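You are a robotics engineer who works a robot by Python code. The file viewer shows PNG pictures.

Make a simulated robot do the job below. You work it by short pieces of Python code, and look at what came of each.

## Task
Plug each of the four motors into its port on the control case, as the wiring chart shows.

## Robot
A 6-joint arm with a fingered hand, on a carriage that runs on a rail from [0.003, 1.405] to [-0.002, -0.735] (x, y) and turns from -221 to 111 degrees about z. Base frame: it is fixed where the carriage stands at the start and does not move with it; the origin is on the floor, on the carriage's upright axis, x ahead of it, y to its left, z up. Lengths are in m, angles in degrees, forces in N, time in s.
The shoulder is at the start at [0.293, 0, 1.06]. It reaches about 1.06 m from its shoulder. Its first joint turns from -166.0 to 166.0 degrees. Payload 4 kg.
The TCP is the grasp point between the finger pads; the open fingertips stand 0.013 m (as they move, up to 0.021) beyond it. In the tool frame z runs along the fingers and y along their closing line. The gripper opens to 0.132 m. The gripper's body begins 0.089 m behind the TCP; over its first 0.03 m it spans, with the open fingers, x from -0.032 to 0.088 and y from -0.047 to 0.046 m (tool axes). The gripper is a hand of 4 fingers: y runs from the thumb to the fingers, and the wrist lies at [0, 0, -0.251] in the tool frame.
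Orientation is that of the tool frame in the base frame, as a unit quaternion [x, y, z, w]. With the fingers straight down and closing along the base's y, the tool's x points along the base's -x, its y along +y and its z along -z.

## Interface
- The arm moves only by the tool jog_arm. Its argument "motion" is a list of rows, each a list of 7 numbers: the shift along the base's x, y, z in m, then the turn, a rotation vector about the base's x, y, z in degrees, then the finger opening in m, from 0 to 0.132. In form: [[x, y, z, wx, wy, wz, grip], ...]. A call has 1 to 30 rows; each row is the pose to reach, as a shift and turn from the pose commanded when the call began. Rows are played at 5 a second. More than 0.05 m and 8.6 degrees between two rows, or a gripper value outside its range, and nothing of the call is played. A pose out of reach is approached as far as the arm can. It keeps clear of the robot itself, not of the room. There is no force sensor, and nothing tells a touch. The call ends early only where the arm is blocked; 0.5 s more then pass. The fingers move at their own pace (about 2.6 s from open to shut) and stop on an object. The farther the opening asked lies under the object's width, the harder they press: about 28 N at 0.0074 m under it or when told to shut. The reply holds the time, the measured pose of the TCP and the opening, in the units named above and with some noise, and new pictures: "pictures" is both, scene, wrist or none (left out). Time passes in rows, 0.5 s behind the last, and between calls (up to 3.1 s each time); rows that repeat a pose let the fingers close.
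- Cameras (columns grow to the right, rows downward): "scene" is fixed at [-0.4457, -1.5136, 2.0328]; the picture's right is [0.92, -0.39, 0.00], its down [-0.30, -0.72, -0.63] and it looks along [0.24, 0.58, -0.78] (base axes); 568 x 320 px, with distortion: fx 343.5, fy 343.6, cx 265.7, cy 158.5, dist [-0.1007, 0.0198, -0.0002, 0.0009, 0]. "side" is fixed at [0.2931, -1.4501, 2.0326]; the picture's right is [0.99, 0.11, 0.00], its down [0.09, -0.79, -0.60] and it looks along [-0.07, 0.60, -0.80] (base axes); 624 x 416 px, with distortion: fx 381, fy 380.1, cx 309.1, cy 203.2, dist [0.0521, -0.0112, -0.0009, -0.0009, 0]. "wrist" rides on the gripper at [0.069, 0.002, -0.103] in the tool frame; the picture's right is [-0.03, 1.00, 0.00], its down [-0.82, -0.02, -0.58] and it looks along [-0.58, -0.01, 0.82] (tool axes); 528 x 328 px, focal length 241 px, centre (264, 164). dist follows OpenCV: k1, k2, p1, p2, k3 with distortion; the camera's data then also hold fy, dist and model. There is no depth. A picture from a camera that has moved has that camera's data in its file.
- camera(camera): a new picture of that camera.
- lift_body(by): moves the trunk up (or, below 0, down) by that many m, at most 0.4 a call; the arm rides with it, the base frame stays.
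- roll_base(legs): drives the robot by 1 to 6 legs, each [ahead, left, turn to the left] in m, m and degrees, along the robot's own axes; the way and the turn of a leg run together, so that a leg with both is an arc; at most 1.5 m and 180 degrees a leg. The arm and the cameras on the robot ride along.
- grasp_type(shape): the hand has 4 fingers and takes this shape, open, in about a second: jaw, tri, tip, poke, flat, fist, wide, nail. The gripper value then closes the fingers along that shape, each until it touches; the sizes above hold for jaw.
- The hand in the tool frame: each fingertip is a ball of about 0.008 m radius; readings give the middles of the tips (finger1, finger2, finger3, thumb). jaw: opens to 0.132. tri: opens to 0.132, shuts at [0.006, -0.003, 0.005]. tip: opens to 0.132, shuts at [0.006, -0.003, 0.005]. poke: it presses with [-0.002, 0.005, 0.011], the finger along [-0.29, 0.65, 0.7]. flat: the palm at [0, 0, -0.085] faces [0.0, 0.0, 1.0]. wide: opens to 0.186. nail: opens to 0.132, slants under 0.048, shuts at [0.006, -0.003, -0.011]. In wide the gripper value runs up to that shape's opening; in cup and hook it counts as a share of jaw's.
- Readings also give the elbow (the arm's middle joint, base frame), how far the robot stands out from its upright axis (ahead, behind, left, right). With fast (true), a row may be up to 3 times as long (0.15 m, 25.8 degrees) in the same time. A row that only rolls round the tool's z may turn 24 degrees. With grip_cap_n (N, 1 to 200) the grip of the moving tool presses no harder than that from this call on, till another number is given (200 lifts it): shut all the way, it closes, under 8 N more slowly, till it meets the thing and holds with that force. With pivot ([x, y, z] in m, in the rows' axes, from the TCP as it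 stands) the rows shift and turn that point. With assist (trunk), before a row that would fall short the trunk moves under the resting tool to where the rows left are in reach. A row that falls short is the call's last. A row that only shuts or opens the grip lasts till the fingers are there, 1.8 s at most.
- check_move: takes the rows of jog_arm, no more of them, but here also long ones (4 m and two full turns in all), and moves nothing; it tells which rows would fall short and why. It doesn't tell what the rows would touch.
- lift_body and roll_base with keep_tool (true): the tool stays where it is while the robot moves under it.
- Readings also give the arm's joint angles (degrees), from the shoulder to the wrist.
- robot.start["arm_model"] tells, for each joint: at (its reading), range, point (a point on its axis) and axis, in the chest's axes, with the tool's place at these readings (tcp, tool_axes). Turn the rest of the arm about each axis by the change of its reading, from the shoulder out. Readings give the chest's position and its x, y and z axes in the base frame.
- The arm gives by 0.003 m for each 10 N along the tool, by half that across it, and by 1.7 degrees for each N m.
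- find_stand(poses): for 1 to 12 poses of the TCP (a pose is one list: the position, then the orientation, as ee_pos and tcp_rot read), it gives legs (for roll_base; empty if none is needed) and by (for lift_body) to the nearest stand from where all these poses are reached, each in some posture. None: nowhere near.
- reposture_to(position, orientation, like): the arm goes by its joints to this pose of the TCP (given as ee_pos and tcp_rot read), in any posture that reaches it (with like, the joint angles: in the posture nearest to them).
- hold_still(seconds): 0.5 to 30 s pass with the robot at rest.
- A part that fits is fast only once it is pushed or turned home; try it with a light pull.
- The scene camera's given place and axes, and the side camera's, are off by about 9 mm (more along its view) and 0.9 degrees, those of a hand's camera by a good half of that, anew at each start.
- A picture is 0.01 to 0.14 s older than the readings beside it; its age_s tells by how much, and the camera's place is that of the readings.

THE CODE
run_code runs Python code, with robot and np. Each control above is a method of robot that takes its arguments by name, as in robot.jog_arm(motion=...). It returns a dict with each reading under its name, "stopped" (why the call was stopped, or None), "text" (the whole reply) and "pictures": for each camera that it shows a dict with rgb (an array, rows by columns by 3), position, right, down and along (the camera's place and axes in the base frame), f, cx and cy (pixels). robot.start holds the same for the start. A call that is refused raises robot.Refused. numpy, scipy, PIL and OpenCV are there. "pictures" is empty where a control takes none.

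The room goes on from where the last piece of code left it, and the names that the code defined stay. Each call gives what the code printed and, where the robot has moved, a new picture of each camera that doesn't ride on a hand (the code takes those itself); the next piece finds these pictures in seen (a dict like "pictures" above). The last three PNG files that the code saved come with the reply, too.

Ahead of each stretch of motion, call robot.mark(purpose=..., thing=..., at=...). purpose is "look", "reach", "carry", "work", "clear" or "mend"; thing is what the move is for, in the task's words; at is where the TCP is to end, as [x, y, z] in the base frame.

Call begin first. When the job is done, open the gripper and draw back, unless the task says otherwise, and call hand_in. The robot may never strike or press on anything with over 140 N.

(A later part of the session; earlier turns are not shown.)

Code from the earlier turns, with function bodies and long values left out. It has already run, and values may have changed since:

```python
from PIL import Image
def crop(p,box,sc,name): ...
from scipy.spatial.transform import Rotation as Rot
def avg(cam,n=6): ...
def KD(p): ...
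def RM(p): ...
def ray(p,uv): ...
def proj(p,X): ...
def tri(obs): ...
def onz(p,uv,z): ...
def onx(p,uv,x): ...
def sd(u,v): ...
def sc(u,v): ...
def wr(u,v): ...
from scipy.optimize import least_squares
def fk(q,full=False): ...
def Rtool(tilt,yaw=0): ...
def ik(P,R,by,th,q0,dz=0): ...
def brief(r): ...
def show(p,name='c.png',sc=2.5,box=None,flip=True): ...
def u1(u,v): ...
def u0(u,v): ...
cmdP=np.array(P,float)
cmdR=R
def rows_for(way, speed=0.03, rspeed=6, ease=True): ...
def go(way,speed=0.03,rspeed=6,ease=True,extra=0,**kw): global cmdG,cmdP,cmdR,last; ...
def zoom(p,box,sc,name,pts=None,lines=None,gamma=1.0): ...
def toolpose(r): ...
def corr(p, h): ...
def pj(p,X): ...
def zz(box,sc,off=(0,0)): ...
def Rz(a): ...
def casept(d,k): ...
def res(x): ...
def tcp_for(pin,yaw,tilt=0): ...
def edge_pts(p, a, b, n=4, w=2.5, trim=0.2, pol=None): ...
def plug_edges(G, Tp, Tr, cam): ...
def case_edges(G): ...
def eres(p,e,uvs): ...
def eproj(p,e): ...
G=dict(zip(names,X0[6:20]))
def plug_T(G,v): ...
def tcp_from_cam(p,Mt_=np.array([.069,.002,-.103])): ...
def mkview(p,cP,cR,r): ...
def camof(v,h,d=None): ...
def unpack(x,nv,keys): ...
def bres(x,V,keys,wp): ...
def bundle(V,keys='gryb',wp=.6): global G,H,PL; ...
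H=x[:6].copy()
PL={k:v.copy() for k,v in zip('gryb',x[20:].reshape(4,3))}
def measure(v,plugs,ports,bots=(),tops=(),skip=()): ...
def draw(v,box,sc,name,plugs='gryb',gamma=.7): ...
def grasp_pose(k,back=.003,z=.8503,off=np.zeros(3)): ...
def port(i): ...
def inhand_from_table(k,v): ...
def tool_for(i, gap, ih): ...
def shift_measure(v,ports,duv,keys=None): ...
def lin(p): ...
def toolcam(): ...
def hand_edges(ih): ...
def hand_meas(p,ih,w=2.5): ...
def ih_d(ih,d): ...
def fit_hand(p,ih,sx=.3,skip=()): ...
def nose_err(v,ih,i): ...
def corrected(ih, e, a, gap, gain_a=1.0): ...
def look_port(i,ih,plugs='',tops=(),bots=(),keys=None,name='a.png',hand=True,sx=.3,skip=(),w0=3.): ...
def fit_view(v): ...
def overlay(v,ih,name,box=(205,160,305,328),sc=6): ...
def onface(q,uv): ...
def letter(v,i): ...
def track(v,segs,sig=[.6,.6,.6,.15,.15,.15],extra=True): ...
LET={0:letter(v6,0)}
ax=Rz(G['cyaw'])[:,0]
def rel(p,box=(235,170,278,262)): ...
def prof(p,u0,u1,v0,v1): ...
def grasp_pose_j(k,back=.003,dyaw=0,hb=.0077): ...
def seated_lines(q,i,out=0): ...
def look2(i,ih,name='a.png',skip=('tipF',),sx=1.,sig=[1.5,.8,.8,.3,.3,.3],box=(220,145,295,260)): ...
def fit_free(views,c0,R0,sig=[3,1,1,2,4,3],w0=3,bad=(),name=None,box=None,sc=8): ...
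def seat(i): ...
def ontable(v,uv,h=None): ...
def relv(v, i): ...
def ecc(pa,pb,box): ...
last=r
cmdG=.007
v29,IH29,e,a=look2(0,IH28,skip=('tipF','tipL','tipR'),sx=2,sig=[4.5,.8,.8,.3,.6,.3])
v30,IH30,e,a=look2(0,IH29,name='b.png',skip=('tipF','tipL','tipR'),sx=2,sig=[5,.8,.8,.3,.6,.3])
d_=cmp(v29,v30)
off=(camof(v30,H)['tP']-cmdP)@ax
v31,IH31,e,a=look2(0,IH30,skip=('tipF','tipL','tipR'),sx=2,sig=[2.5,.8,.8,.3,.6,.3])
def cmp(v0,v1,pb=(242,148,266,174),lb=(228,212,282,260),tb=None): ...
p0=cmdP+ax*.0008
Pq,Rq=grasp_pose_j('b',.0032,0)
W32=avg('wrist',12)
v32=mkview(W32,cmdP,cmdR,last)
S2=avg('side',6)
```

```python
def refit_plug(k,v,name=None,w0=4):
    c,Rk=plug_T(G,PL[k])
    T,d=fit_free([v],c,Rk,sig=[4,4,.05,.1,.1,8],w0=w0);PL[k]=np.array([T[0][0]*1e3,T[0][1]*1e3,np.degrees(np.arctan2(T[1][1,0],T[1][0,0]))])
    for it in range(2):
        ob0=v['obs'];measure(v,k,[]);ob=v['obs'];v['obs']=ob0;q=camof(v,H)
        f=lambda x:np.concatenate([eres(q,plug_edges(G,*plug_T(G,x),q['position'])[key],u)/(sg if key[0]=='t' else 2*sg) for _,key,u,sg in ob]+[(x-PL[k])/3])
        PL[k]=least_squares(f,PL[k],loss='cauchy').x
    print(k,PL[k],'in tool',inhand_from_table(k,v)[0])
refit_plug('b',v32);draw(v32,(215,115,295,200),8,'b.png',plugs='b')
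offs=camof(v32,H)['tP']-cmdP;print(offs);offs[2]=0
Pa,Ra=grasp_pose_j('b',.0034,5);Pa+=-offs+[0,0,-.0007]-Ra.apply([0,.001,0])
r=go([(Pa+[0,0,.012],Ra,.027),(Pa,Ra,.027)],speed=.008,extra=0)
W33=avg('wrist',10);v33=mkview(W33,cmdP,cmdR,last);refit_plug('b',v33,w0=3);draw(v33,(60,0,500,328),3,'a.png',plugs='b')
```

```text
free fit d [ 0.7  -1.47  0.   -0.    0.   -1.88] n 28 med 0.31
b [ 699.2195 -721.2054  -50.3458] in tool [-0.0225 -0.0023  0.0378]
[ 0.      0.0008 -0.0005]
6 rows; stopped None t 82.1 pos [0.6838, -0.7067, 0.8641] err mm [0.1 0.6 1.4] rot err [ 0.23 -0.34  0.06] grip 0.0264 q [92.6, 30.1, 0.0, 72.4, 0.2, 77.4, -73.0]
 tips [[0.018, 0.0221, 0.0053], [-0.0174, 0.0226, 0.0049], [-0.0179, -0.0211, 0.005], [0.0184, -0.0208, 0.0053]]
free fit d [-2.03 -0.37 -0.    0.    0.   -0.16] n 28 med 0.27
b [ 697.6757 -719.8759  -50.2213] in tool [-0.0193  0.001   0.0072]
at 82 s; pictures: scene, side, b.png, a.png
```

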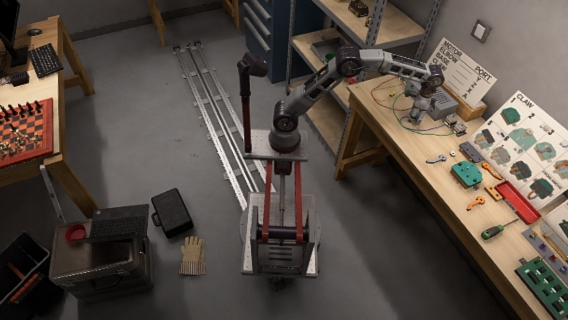

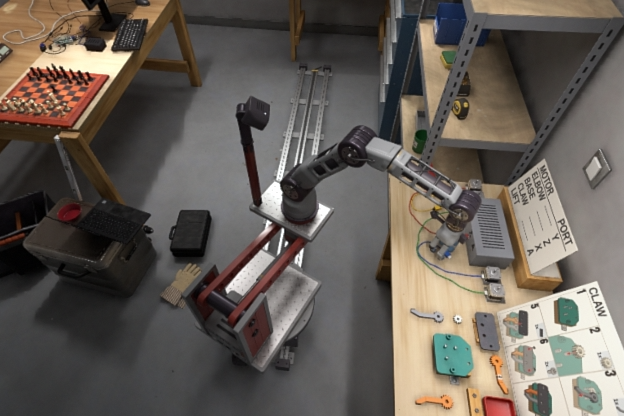

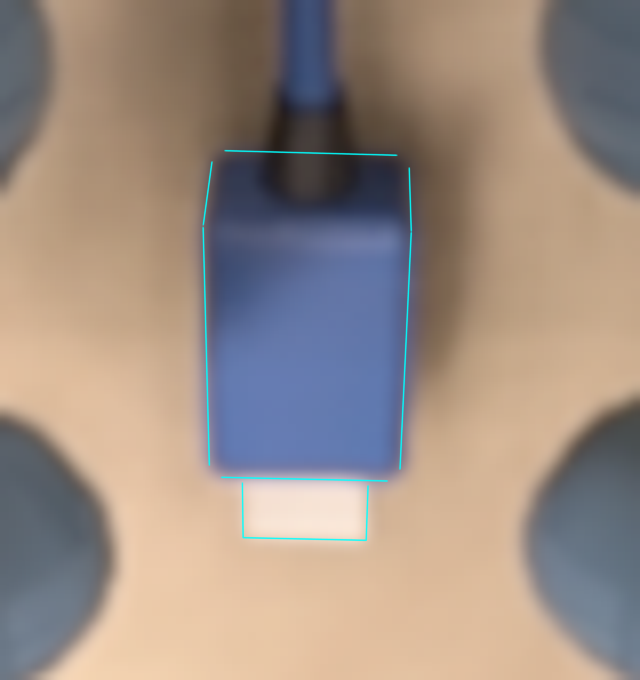

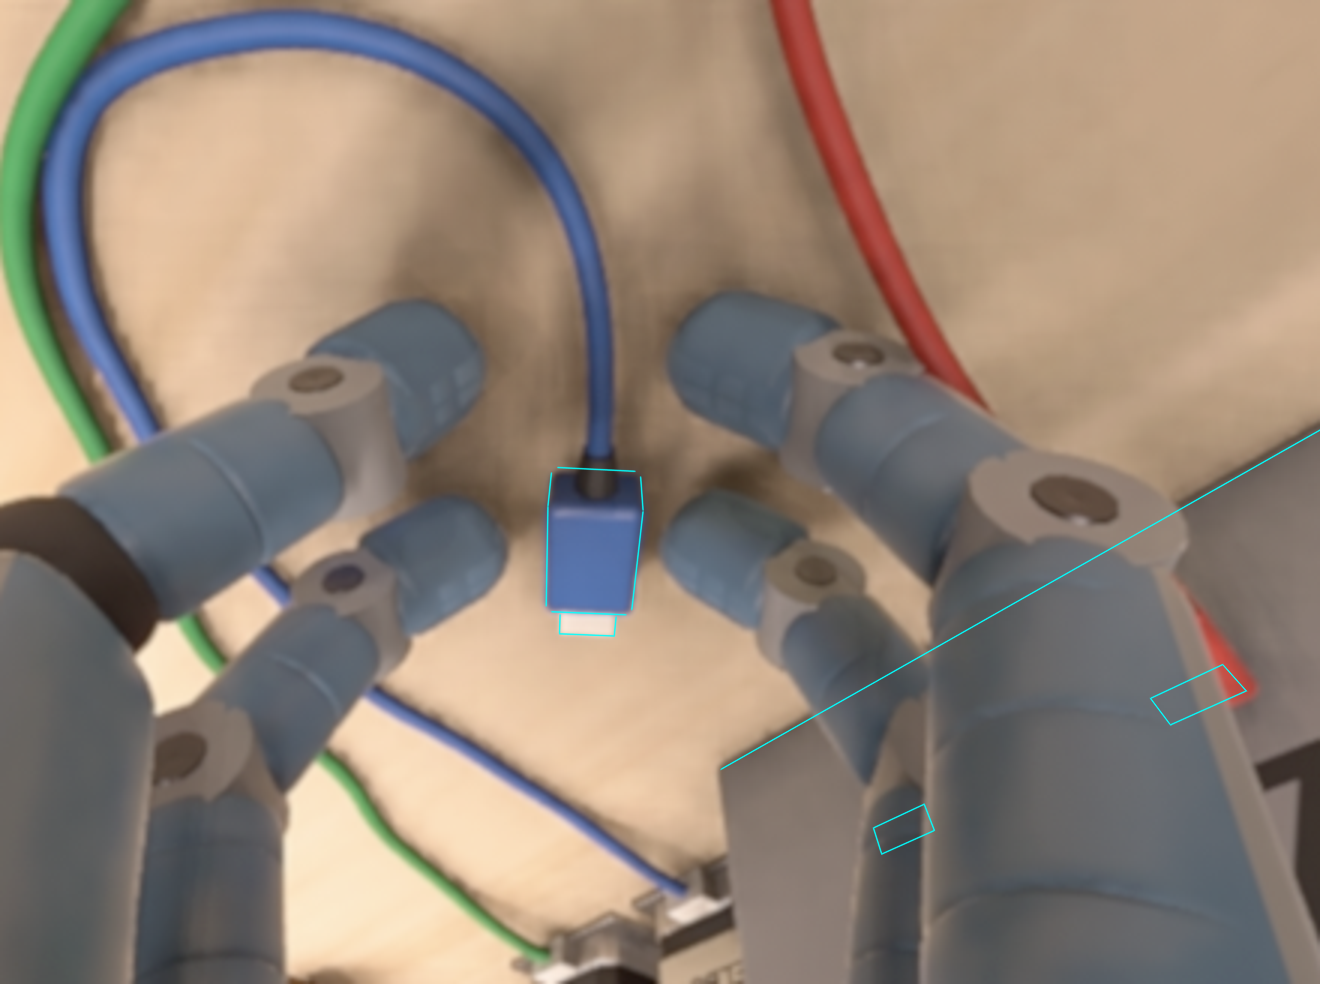

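```python
offs=camof(v33,H)['tP']-cmdP;print(offs);offs[2]=0
Pb,Rb=grasp_pose_j('b',.0033,0);Pb+=-offs;Pb[2]=cmdP[2]-.0003
def close_to(Pb,Rb,gs=(.022,.018,.015,.012,.009,.007,.007)):
    global cmdP,cmdR,cmdG,last
    rows=[]
    for i,g_ in enumerate(gs):
        f_=min(1,(i+1)/2);rows.append([float(x) for x in list((Pb-cmdP)*f_)+list(np.degrees((Rb*cmdR.inv()).as_rotvec())*f_)+[g_]])
    r=robot.jog_arm(motion=rows);last=r;cmdP,cmdR,cmdG=Pb,Rb,gs[-1];brief(r);print(r['fingertips']);return r
r=close_to(Pb,Rb)
W34=avg('wrist',10);v34=mkview(W34,cmdP,cmdR,last)
IH=inhand_from_table('b',v34);print(IH[0]);IH=fit_hand(W34,IH,sx=.8);overlay(v34,IH,'b.png',(220,140,295,230),8)
Pi,Ri=tool_for(1,.008,IH)
robot.mark(purpose='carry',thing='plug of the ELBOW motor (blue), to port Y',at=[float(a) for a in Pi])
r=go([(cmdP+[-.001,-.001,.012],cmdR,.007)],speed=.007,ease=False)
w=avg('wrist',8);IHl=fit_hand(w,IH,sx=.5);vl=mkview(w,cmdP,cmdR,last);overlay(vl,IHl,'a.png',(220,140,295,230),8);print(IHl[0]);show(w,flip=False)
```

```text
[-0.0003  0.0004  0.0012]
{'stopped': None, 'time_s': 84.2, 'ee_pos': [0.6828, -0.703, 0.8629], 'tcp_rot': [0.423, 0.906, -0.002, 0.003], 'grip_width': 0.011, 'joint angles': [92.1, 29.7, 0.0, 73.2, -0.3, 76.8, -67.7]}
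[[0.0176, 0.004, 0.0012], [-0.0186, 0.013, 0.004], [-0.0182, -0.0143, 0.0047], [0.0179, -0.0063, 0.0021]]
[-0.0216  0.0003  0.0066]
in-hand change (mm, deg; +pitch = nose down) [ 0.16 -1.51  0.04  0.03  1.07 -0.51] rms 0.32 ['tipF', 'tipL', 'tipR', 'front', 'sideL', 'rearL', 'sideR', 'rtop']
2 rows; stopped None t 85.1 pos [0.6819, -0.702, 0.8739] err mm [-1.5  2.9 -0.5] rot err [-0.3  -0.11  0.17] grip 0.0081 q [92.2, 29.5, 0.0, 71.7, -0.2, 78.5, -67.7]
 tips [[0.0182, 0.0037, 0.0021], [-0.0181, 0.0133, 0.0051], [-0.0173, -0.0137, 0.0053], [0.0184, -0.0056, 0.0028]]
in-hand change (mm, deg; +pitch = nose down) [-0.17 -0.08 -1.07  0.07 -0.51  0.35] rms 0.66 ['tipF', 'tipL', 'tipR', 'front', 'sideL', 'rearL', 'sideR', 'rearR', 'rtop']
[-0.0215 -0.0013  0.0076]
at 85 s; pictures: scene, side, b.png, a.png, c.png
```

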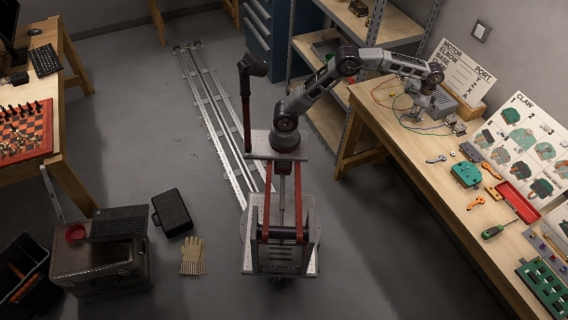

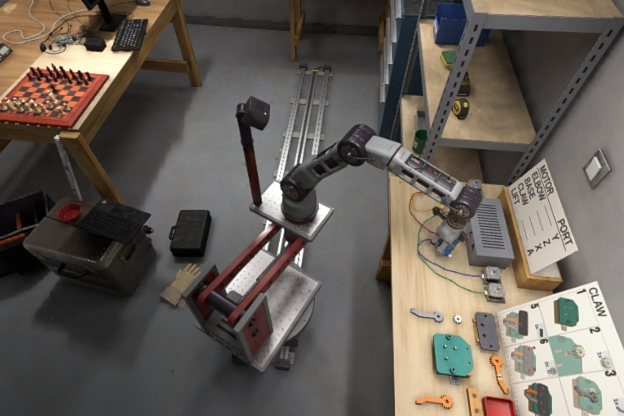

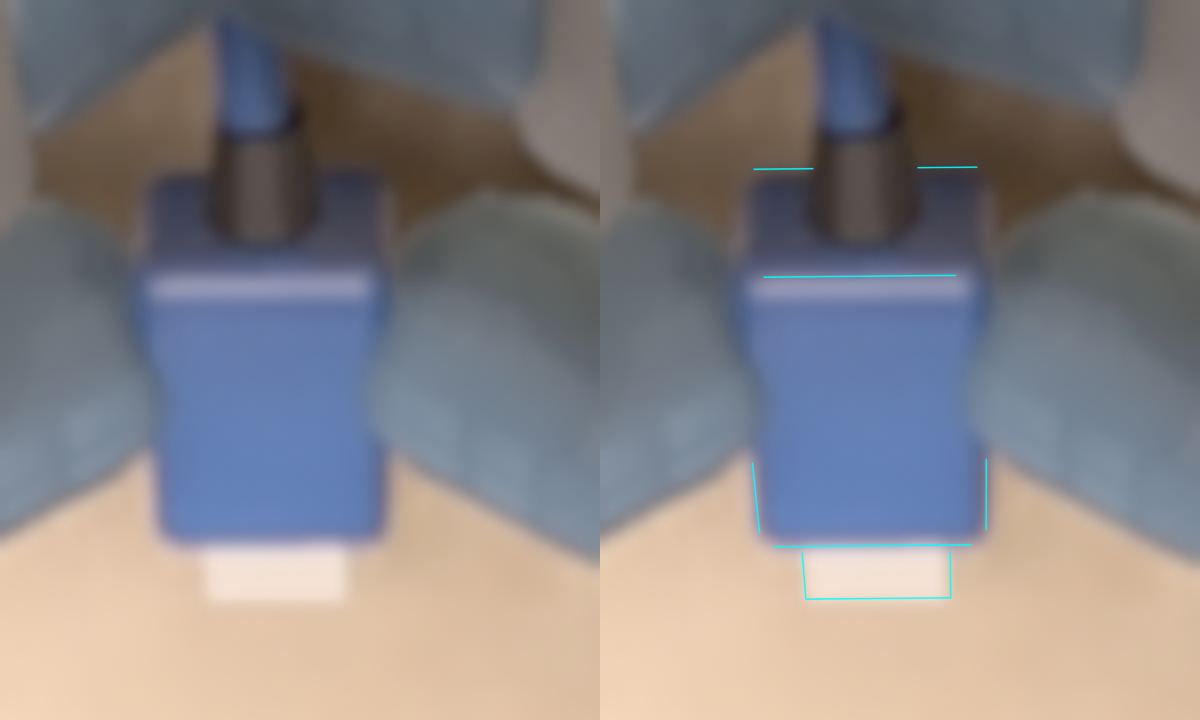

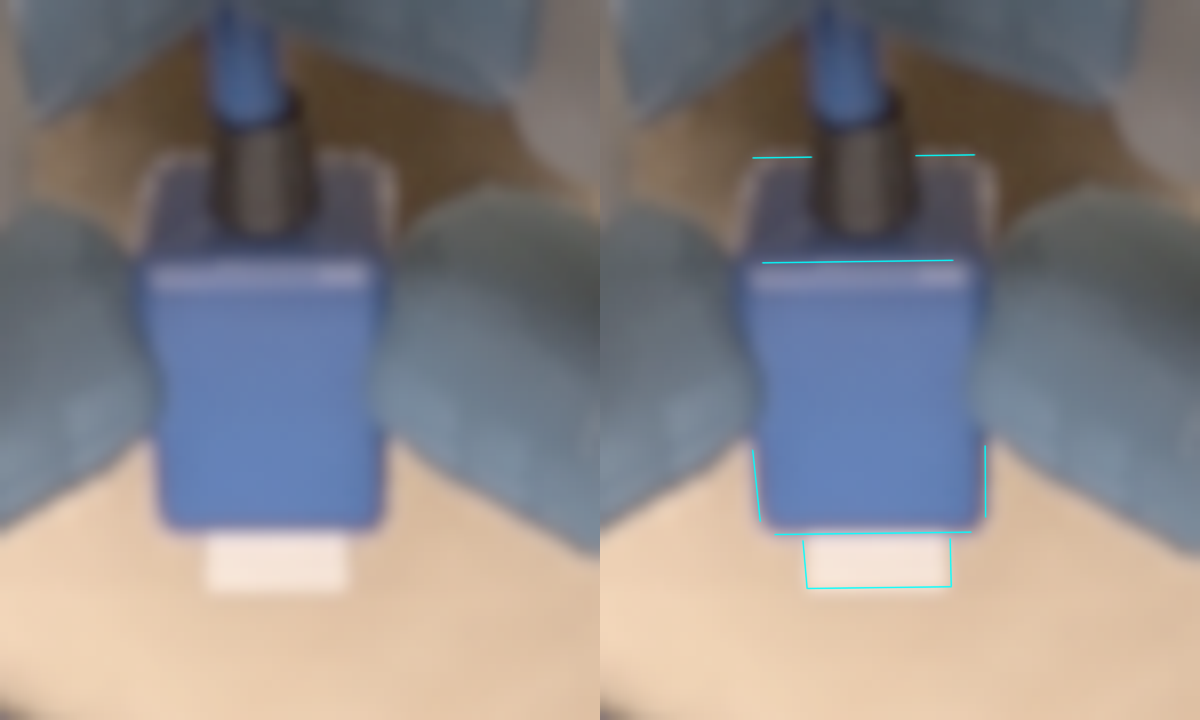

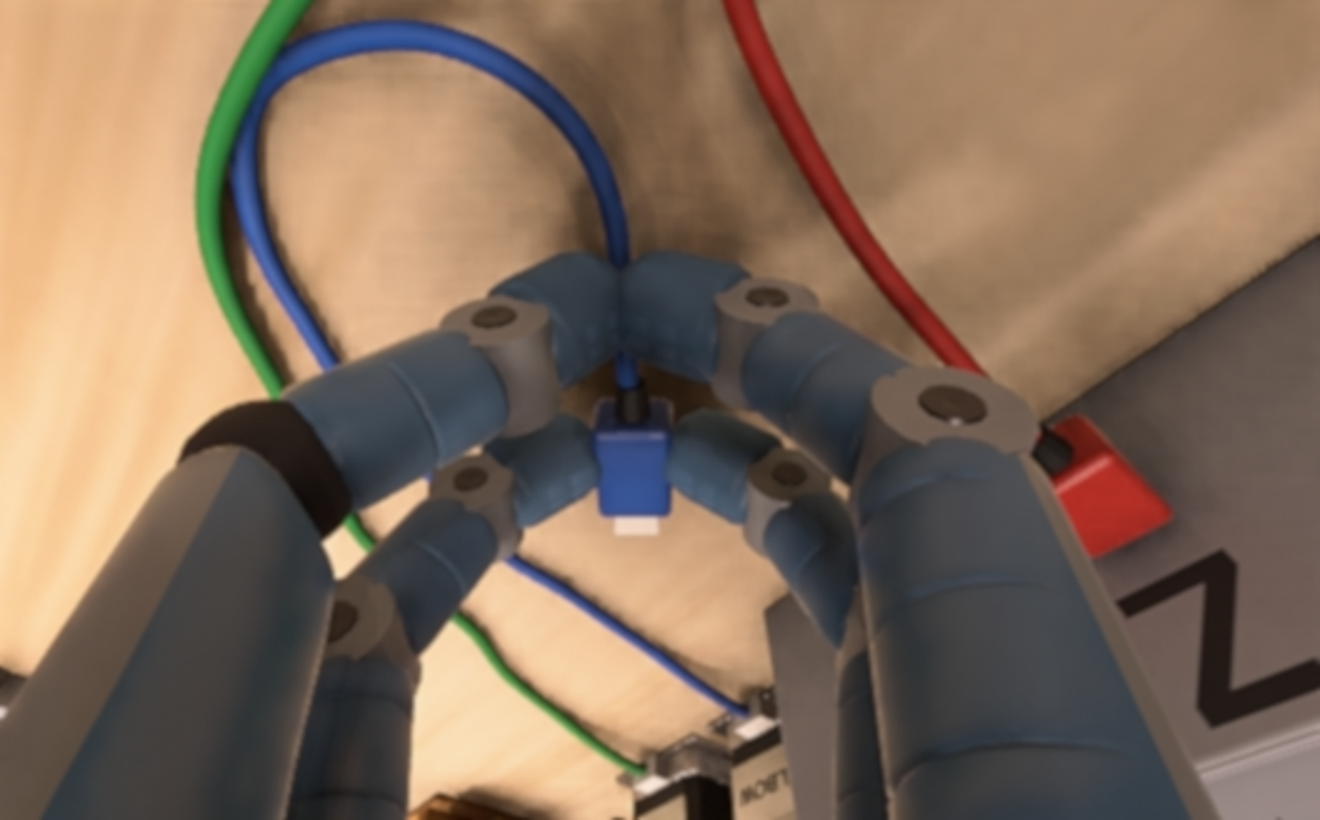

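```python
def tool_at(c,yaw,ih):
    Rt=Rz(yaw)@ih[1].T;return np.array(c)-Rt@ih[0],Rot.from_matrix(Rt)
OFF=np.array([-.0002,.0004,.0008])
IHm=ih_d(IHl,np.array([0,0,0,0,-.8,0]))
Pi,Ri=tool_for(1,.008,IHm);Pi-=OFF;print(Pi,Ri.as_euler('zyx',degrees=True))
way=[tool_at(c,y_,IHm)+(.007,) for c,y_ in[((.695,-.705,.895),-40),((.700,-.665,.905),-18),((.715,-.622,.900),-4),((.730,-.606,.886),-.4)]]+[(Pi,Ri,.007)]
r=go(way,speed=.016,extra=3)
v35,IHb=look_port(1,IHl,'',range(7,11),(),sx=.3);e,a=nose_err(v35,IHb,1);show(v35['img'],flip=False)
print((camof(v35,H)['tP']-cmdP)*1e3)
```

```text
[ 0.7253 -0.6039  0.8899] [-179.877     0.0021  179.8736]
17 rows; stopped None t 89.0 pos [0.7255, -0.6033, 0.8906] err mm [0.2 0.6 0.7] rot err [ 0.13 -0.23 -0.22] grip 0.0065 q [82.2, 29.4, 0.0, 69.6, 0.0, 80.8, -107.6]
 tips [[0.0178, 0.0111, 0.0049], [-0.0177, 0.014, 0.0067], [-0.0178, -0.0138, 0.0061], [0.0172, -0.0113, 0.0055]]
view d [ 0.34 -0.22  0.32  0.   -0.02 -0.01] [('top', 7), ('top', 8), ('top', 9), ('top', 10), ('p', 1, 'h', 1), ('p', 1, 'v', 1), ('p', 1, 'v', -1)]
in-hand change (mm, deg; +pitch = nose down) [-0.03  0.67 -0.76 -0.13 -2.7  -0.86] rms 0.83 ['tipF', 'tipL', 'tipR', 'front', 'sideL', 'rearL', 'sideR', 'rearR', 'rtop']
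nose - port (mm) [-7.26  0.06  0.04] angles [-0.07 -2.   -1.03]
[0.5838 0.2187 0.802 ]
at 89 s; pictures: scene, side, a.png, c.png
```

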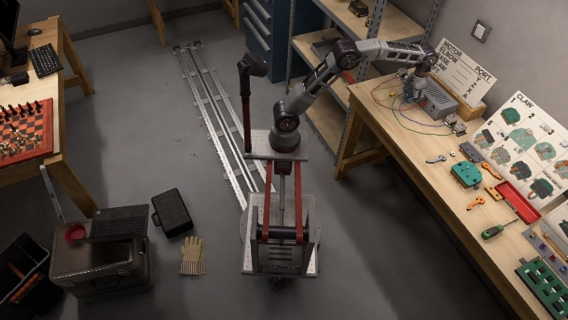

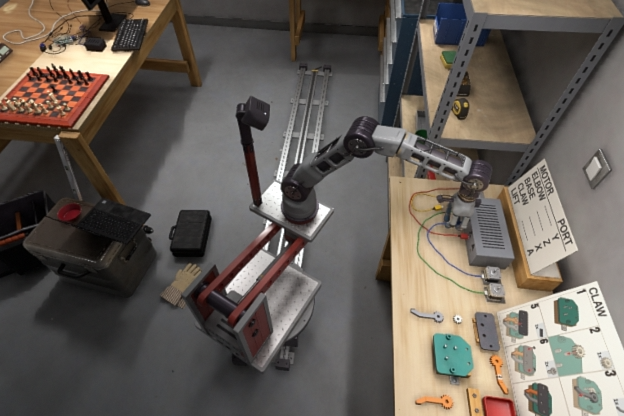

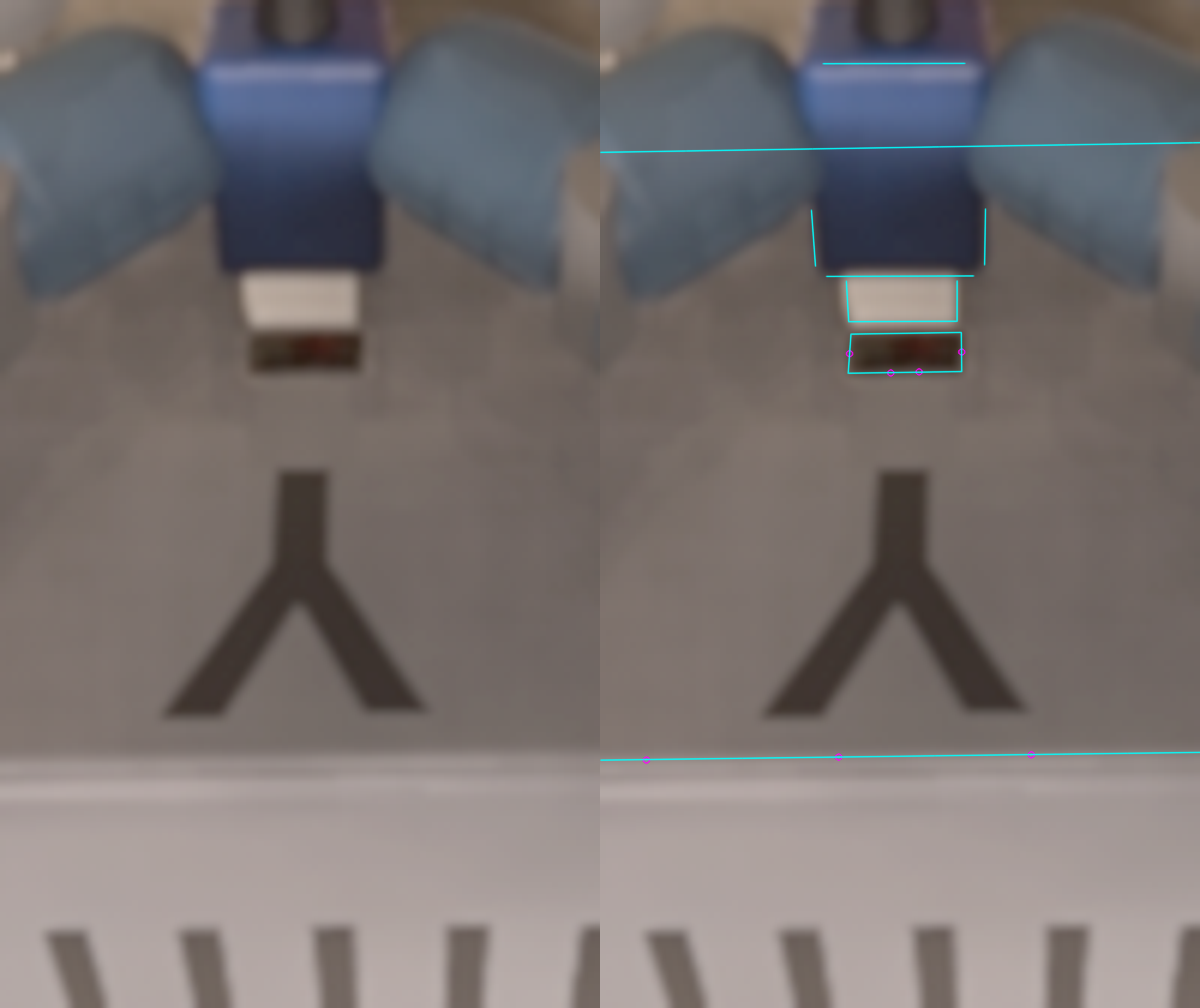

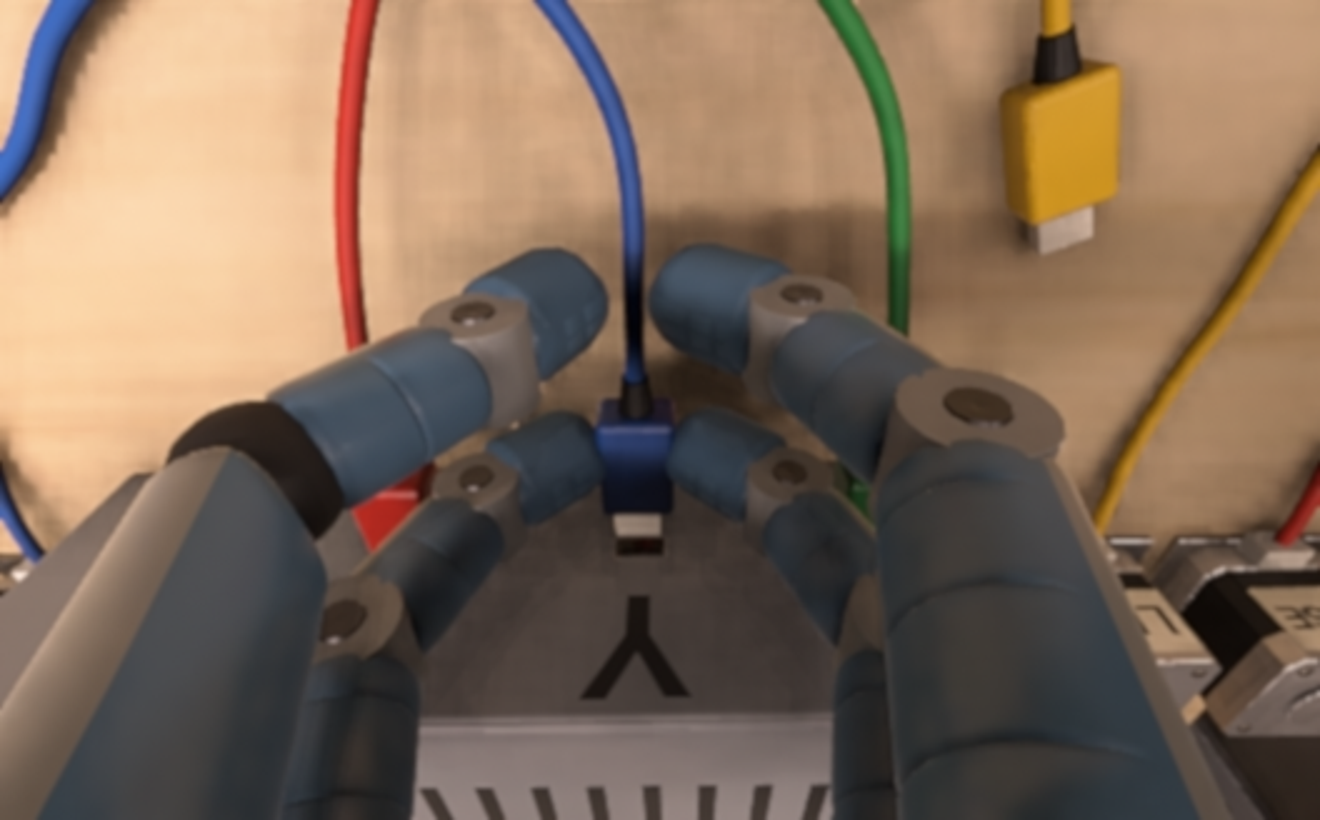

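```python
LET[1]=letter(v35,1);print(len(LET[1]))
Pn,Rn=corrected(IHb,e-[0,0,.0002],a*[0,.4,.5],.0016)
robot.mark(purpose='work',thing='plug of the ELBOW motor (blue), into port Y',at=[float(Pn[0]+.011),float(Pn[1]),float(Pn[2])])
r=go([(Pn,Rn,.007)],speed=.003,extra=1)
v36,IH36,e,a=look2(1,IHb,skip=(),sx=.2,sig=[.6,.6,.6,.15,.15,.15]);nose_err(v36,IHb,1)
print(ecc(v35['img'],v36['img'],(242,150,266,178)))
```

```text
9
4 rows; stopped None t 90.3 pos [0.732, -0.6043, 0.8911] err mm [0.9 0.1 0.4] rot err [ 0.01  0.23 -0.16] grip 0.0065 q [82.0, 31.0, 0.0, 66.7, -0.4, 83.1, -107.8]
 tips [[0.0178, 0.0111, 0.0049], [-0.0177, 0.014, 0.0067], [-0.0178, -0.0138, 0.0061], [0.0172, -0.0113, 0.0055]]
track d [ 0.02 -0.12  0.45 -0.18 -0.02  0.07] n 9 rms 0.84 tool-cmd mm [ 0.34 -0.31  1.08]
in-hand change (mm, deg; +pitch = nose down) [ 0.01  0.11  0.37 -0.25 -2.75 -0.4 ] rms 0.84 ['tipF', 'tipL', 'tipR', 'front', 'sideL', 'rearL', 'rtop']
nose - port (mm) [-1.91 -0.53  1.69] angles [-0.56 -3.69 -0.81]
nose - port (mm) [-1.88 -0.49  0.29] angles [-0.31 -0.94 -0.41]
[-0.14 -0.2 ]
at 90 s; pictures: scene, side, a.png
```

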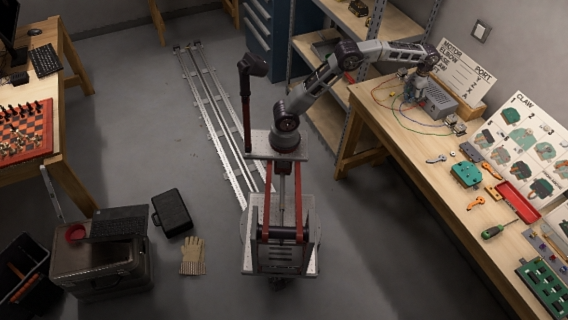

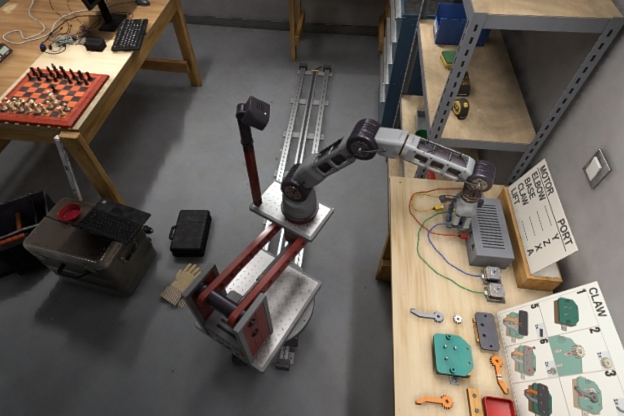

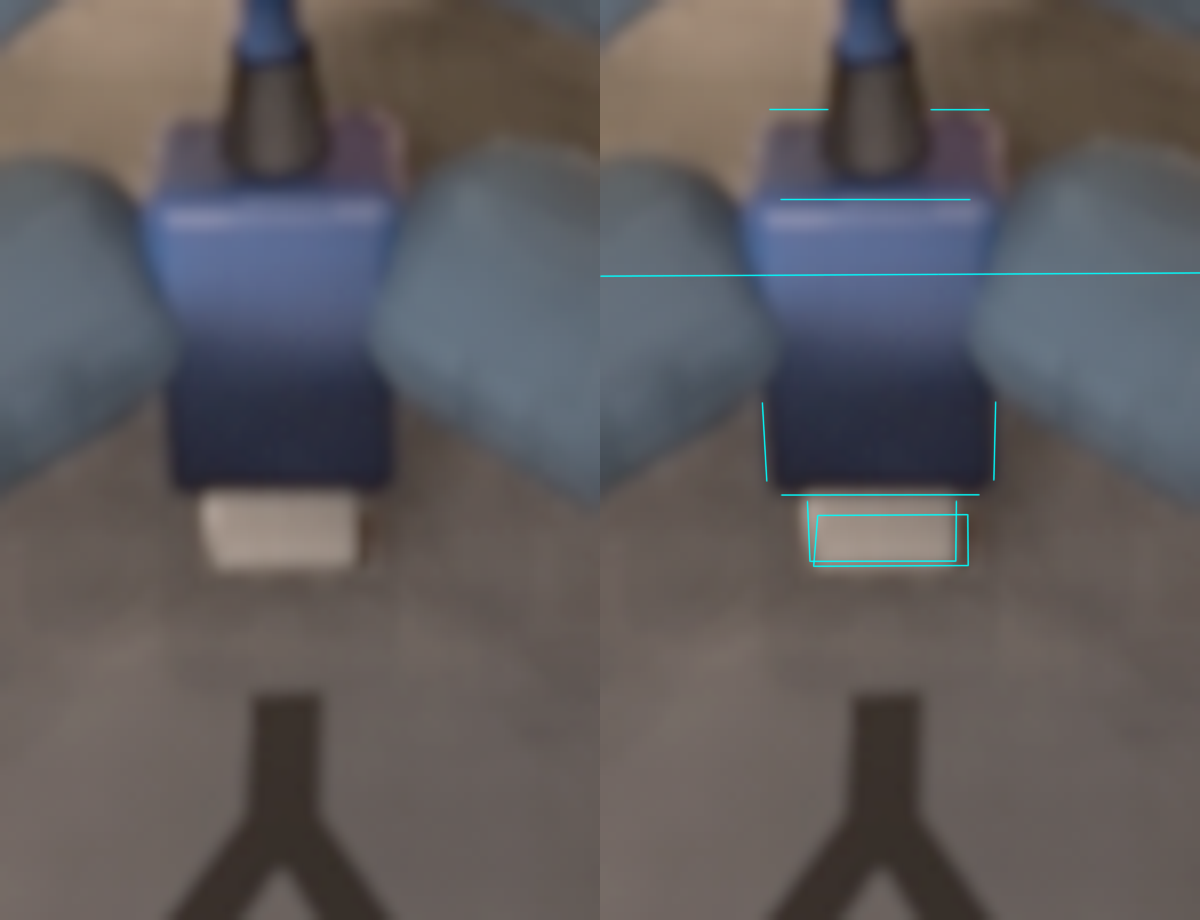

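```python
IHb=IH36
Pn,Rn=corrected(IHb,np.array([-1.9,-.5,1.55])*1e-3,np.array([0,-2.0,-.4]),.0017)
r=go([(Pn,Rn,.007)],speed=.001,rspeed=1.2,ease=False,extra=1)
v37,IH37,e,a=look2(1,IHb,skip=(),sx=.2,sig=[.6,.6,.6,.15,.15,.15])
print(ecc(v36['img'],v37['img'],(242,150,266,178)),ecc(v36['img'],v37['img'],(240,198,270,213)))
```

```text
3 rows; stopped None t 91.4 pos [0.7304, -0.6038, 0.8905] err mm [-1.2  0.4 -0.1] rot err [-0.01 -0.05 -0.1 ] grip 0.0065 q [81.7, 32.2, 0.0, 64.9, -1.0, 85.5, -107.9]
 tips [[0.0178, 0.0111, 0.0049], [-0.0177, 0.0123, 0.0064], [-0.0178, -0.0138, 0.0061], [0.0172, -0.0113, 0.0055]]
track d [ 0.48 -0.06  0.46 -0.12  0.1   0.09] n 9 rms 0.95 tool-cmd mm [-0.21  0.49  0.78]
in-hand change (mm, deg; +pitch = nose down) [ 0.03  0.02  0.82 -0.09 -3.34 -0.08] rms 0.55 ['tipF', 'tipL', 'tipR', 'front', 'sideL', 'rearL', 'rtop']
nose - port (mm) [-2.33  0.84  1.95] angles [-0.6  -5.09 -0.4 ]
[ 0.34 -0.66] [-0.02  1.36]
at 91 s; pictures: scene, side, a.png
```

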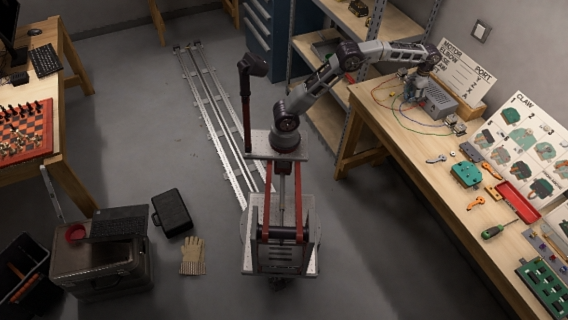

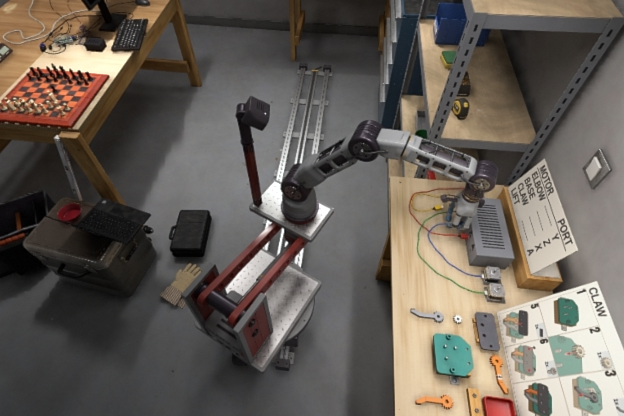

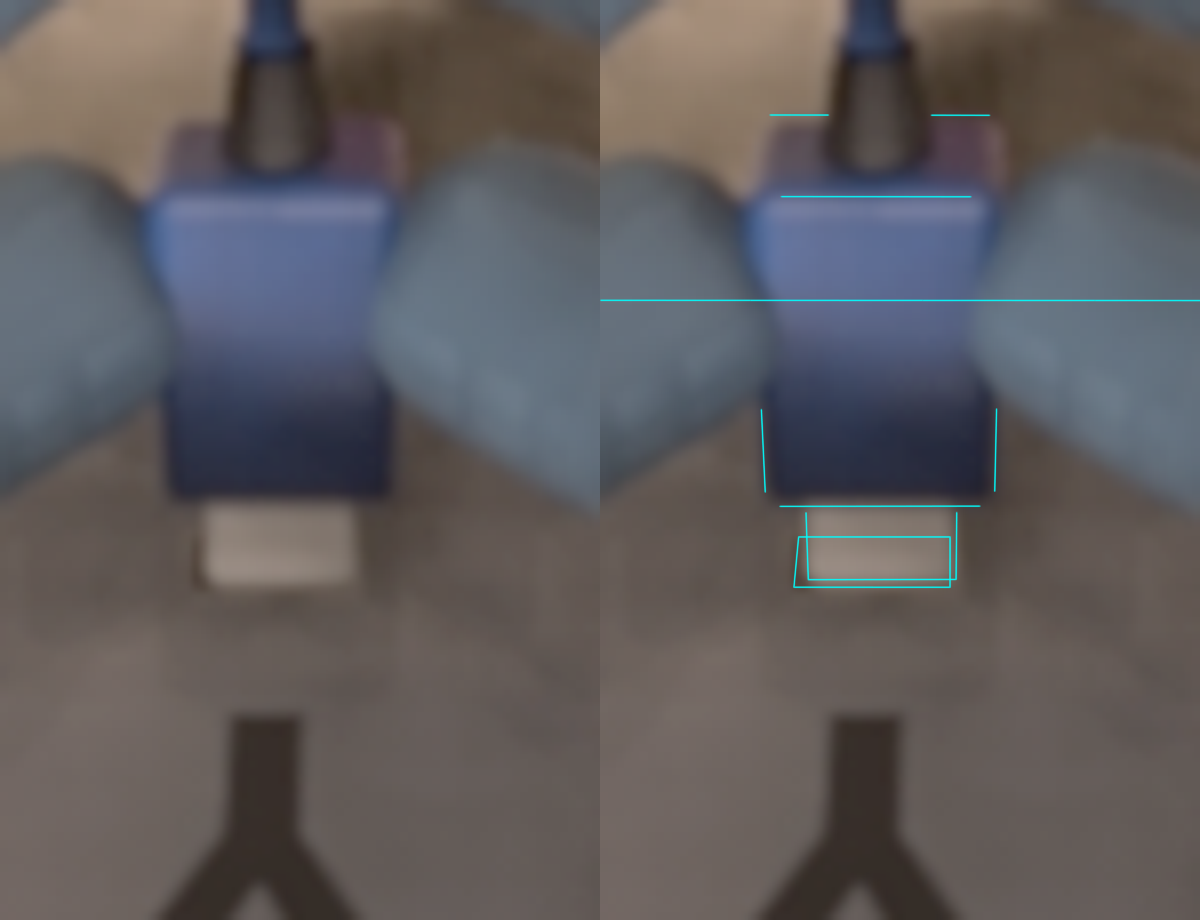

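```python
IHb=IH37
t0=last['time_s']
r=go([(cmdP+[.0007,-.0003,-.0022],cmdR,.007)],speed=.005,ease=False,extra=0)
v38,IH38,e,a=look2(1,IHb,skip=(),sx=.2,sig=[.6,.6,.6,.15,.15,.15])
print(last['time_s']-t0,ecc(v37['img'],v38['img'],(242,150,266,178)),ecc(v37['img'],v38['img'],(240,198,270,213)));show(v38['img'],flip=False)
```

```text
1 rows; stopped None t 92.1 pos [0.7324, -0.6039, 0.8893] err mm [0.1 0.6 0.9] rot err [-0.01 -0.05 -0.1 ] grip 0.0064 q [81.7, 32.3, 0.0, 64.9, -0.9, 85.4, -108.0]
 tips [[0.0178, 0.0111, 0.0049], [-0.0177, 0.0123, 0.0064], [-0.0188, -0.0133, 0.0061], [0.0172, -0.0113, 0.0055]]
track d [ 0.11 -0.06  0.4  -0.09  0.08  0.08] n 9 rms 0.61 tool-cmd mm [-0.1   0.52  1.54]
in-hand change (mm, deg; +pitch = nose down) [ 0.01 -0.11  0.1   0.01 -2.78  0.38] rms 0.7 ['tipF', 'tipL', 'tipR', 'front', 'sideL', 'rearL', 'sideR', 'rtop']
nose - port (mm) [-1.62  0.63  1.67] angles [-0.6  -7.91  0.01]
0.6999999999999886 [-0.15 -0.49] [-0.12  0.87]
at 92 s; pictures: scene, side, a.png, c.png
```

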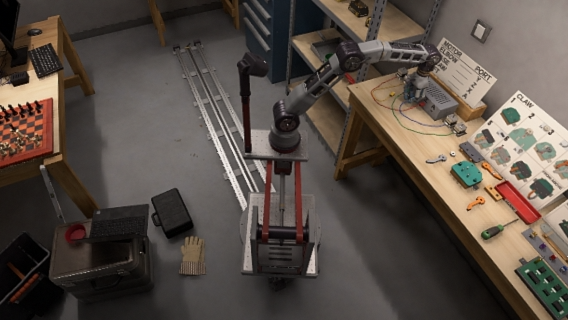

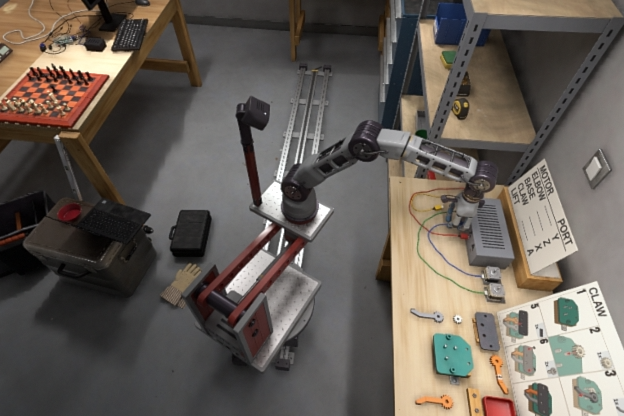

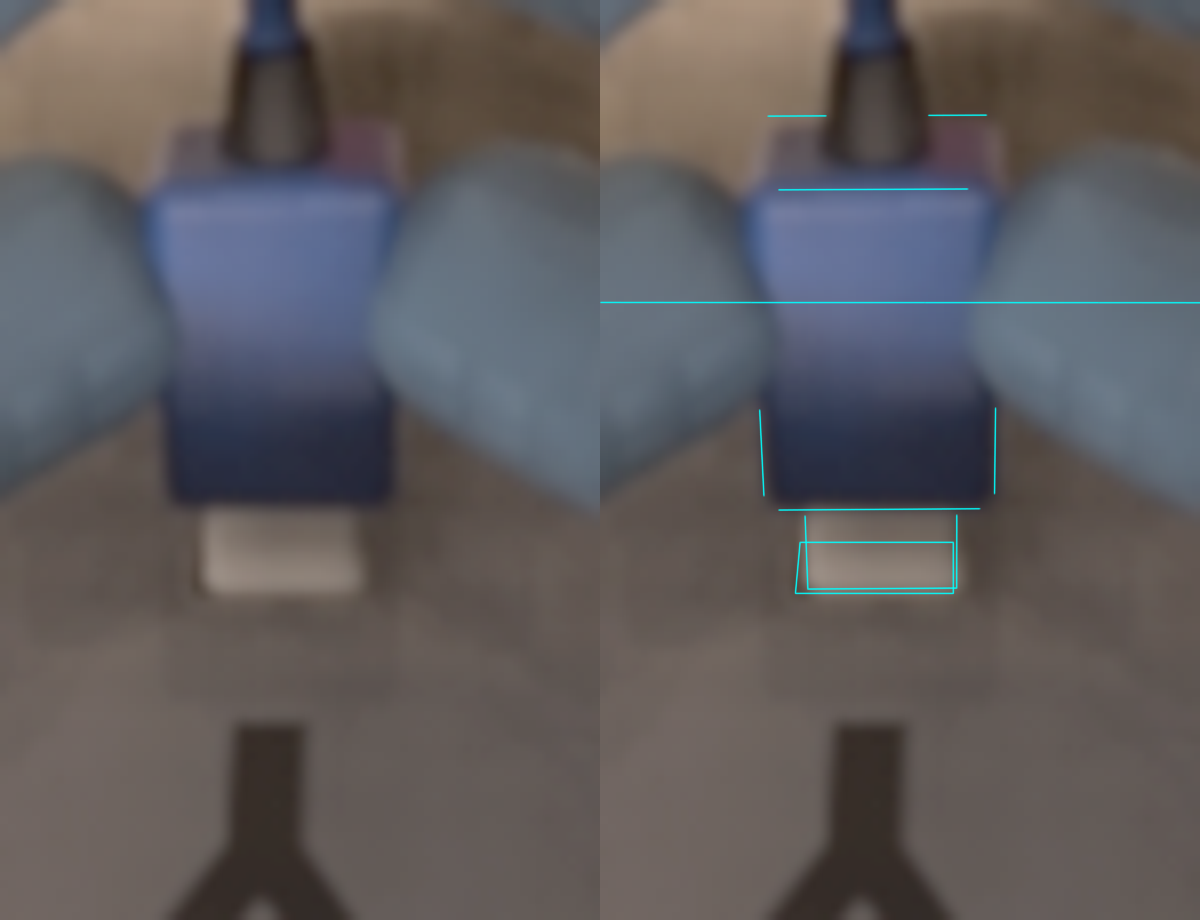

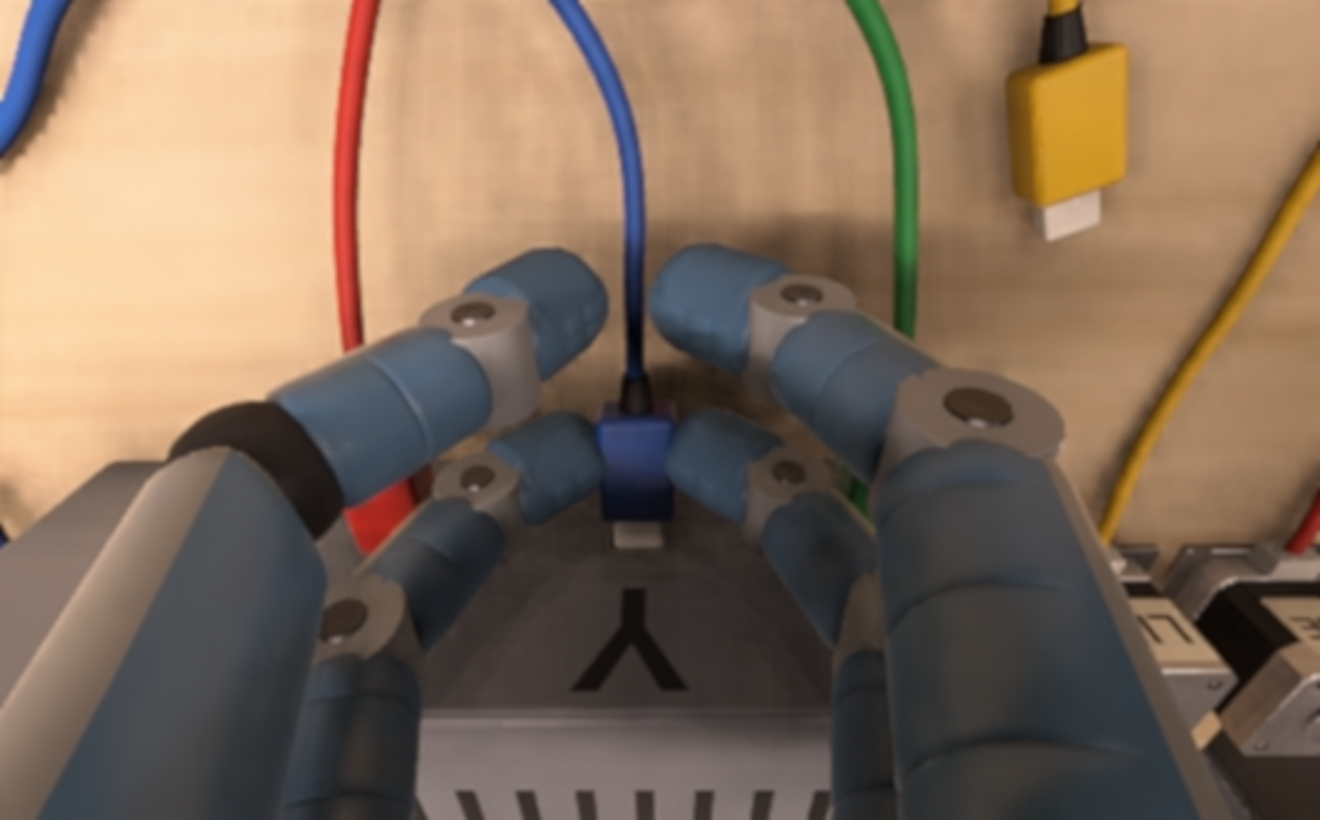

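```python
IHb=IH38
r=go([(cmdP+[0,-.0001,.0024],cmdR,.007)],speed=.005,ease=False,extra=0)
v39,IH39,e,a=look2(1,IHb,skip=(),sx=.2,sig=[.6,.6,.6,.15,.15,.15])
print(ecc(v38['img'],v39['img'],(242,150,266,178)),ecc(v38['img'],v39['img'],(240,198,270,213)),ecc(v38['img'],v39['img'],(228,230,280,280)))
Image.fromarray(np.hstack([zoom(v['img'],(234,195,276,240),7,None,gamma=.5) for v in(v35,v36,v37,v38,v39)])).save('b.png')
```

```text
1 rows; stopped None t 92.8 pos [0.7304, -0.6045, 0.8899] err mm [-1.9  0.1 -0.9] rot err [ 0.11 -0.16  0.12] grip 0.0064 q [81.8, 32.3, 0.0, 64.7, -0.9, 85.5, -108.1]
 tips [[0.0178, 0.0111, 0.0049], [-0.0176, 0.0146, 0.0059], [-0.0188, -0.0133, 0.0061], [0.0172, -0.0113, 0.0055]]
track d [ 0.29 -0.16  0.24 -0.11 -0.08  0.07] n 9 rms 0.93 tool-cmd mm [-0.35 -0.23  0.47]
in-hand change (mm, deg; +pitch = nose down) [ 0.01  0.17 -0.15 -0.07  3.1   1.03] rms 0.61 ['tipF', 'tipL', 'tipR', 'front', 'sideL', 'rearL', 'sideR', 'rtop']
nose - port (mm) [-1.7   0.39  1.8 ] angles [-0.7  -4.94  1.08]
[0.15 0.65] [ 0.9  -0.73] [ 1.72 -2.11]
at 93 s; pictures: scene, side, a.png, b.png
```

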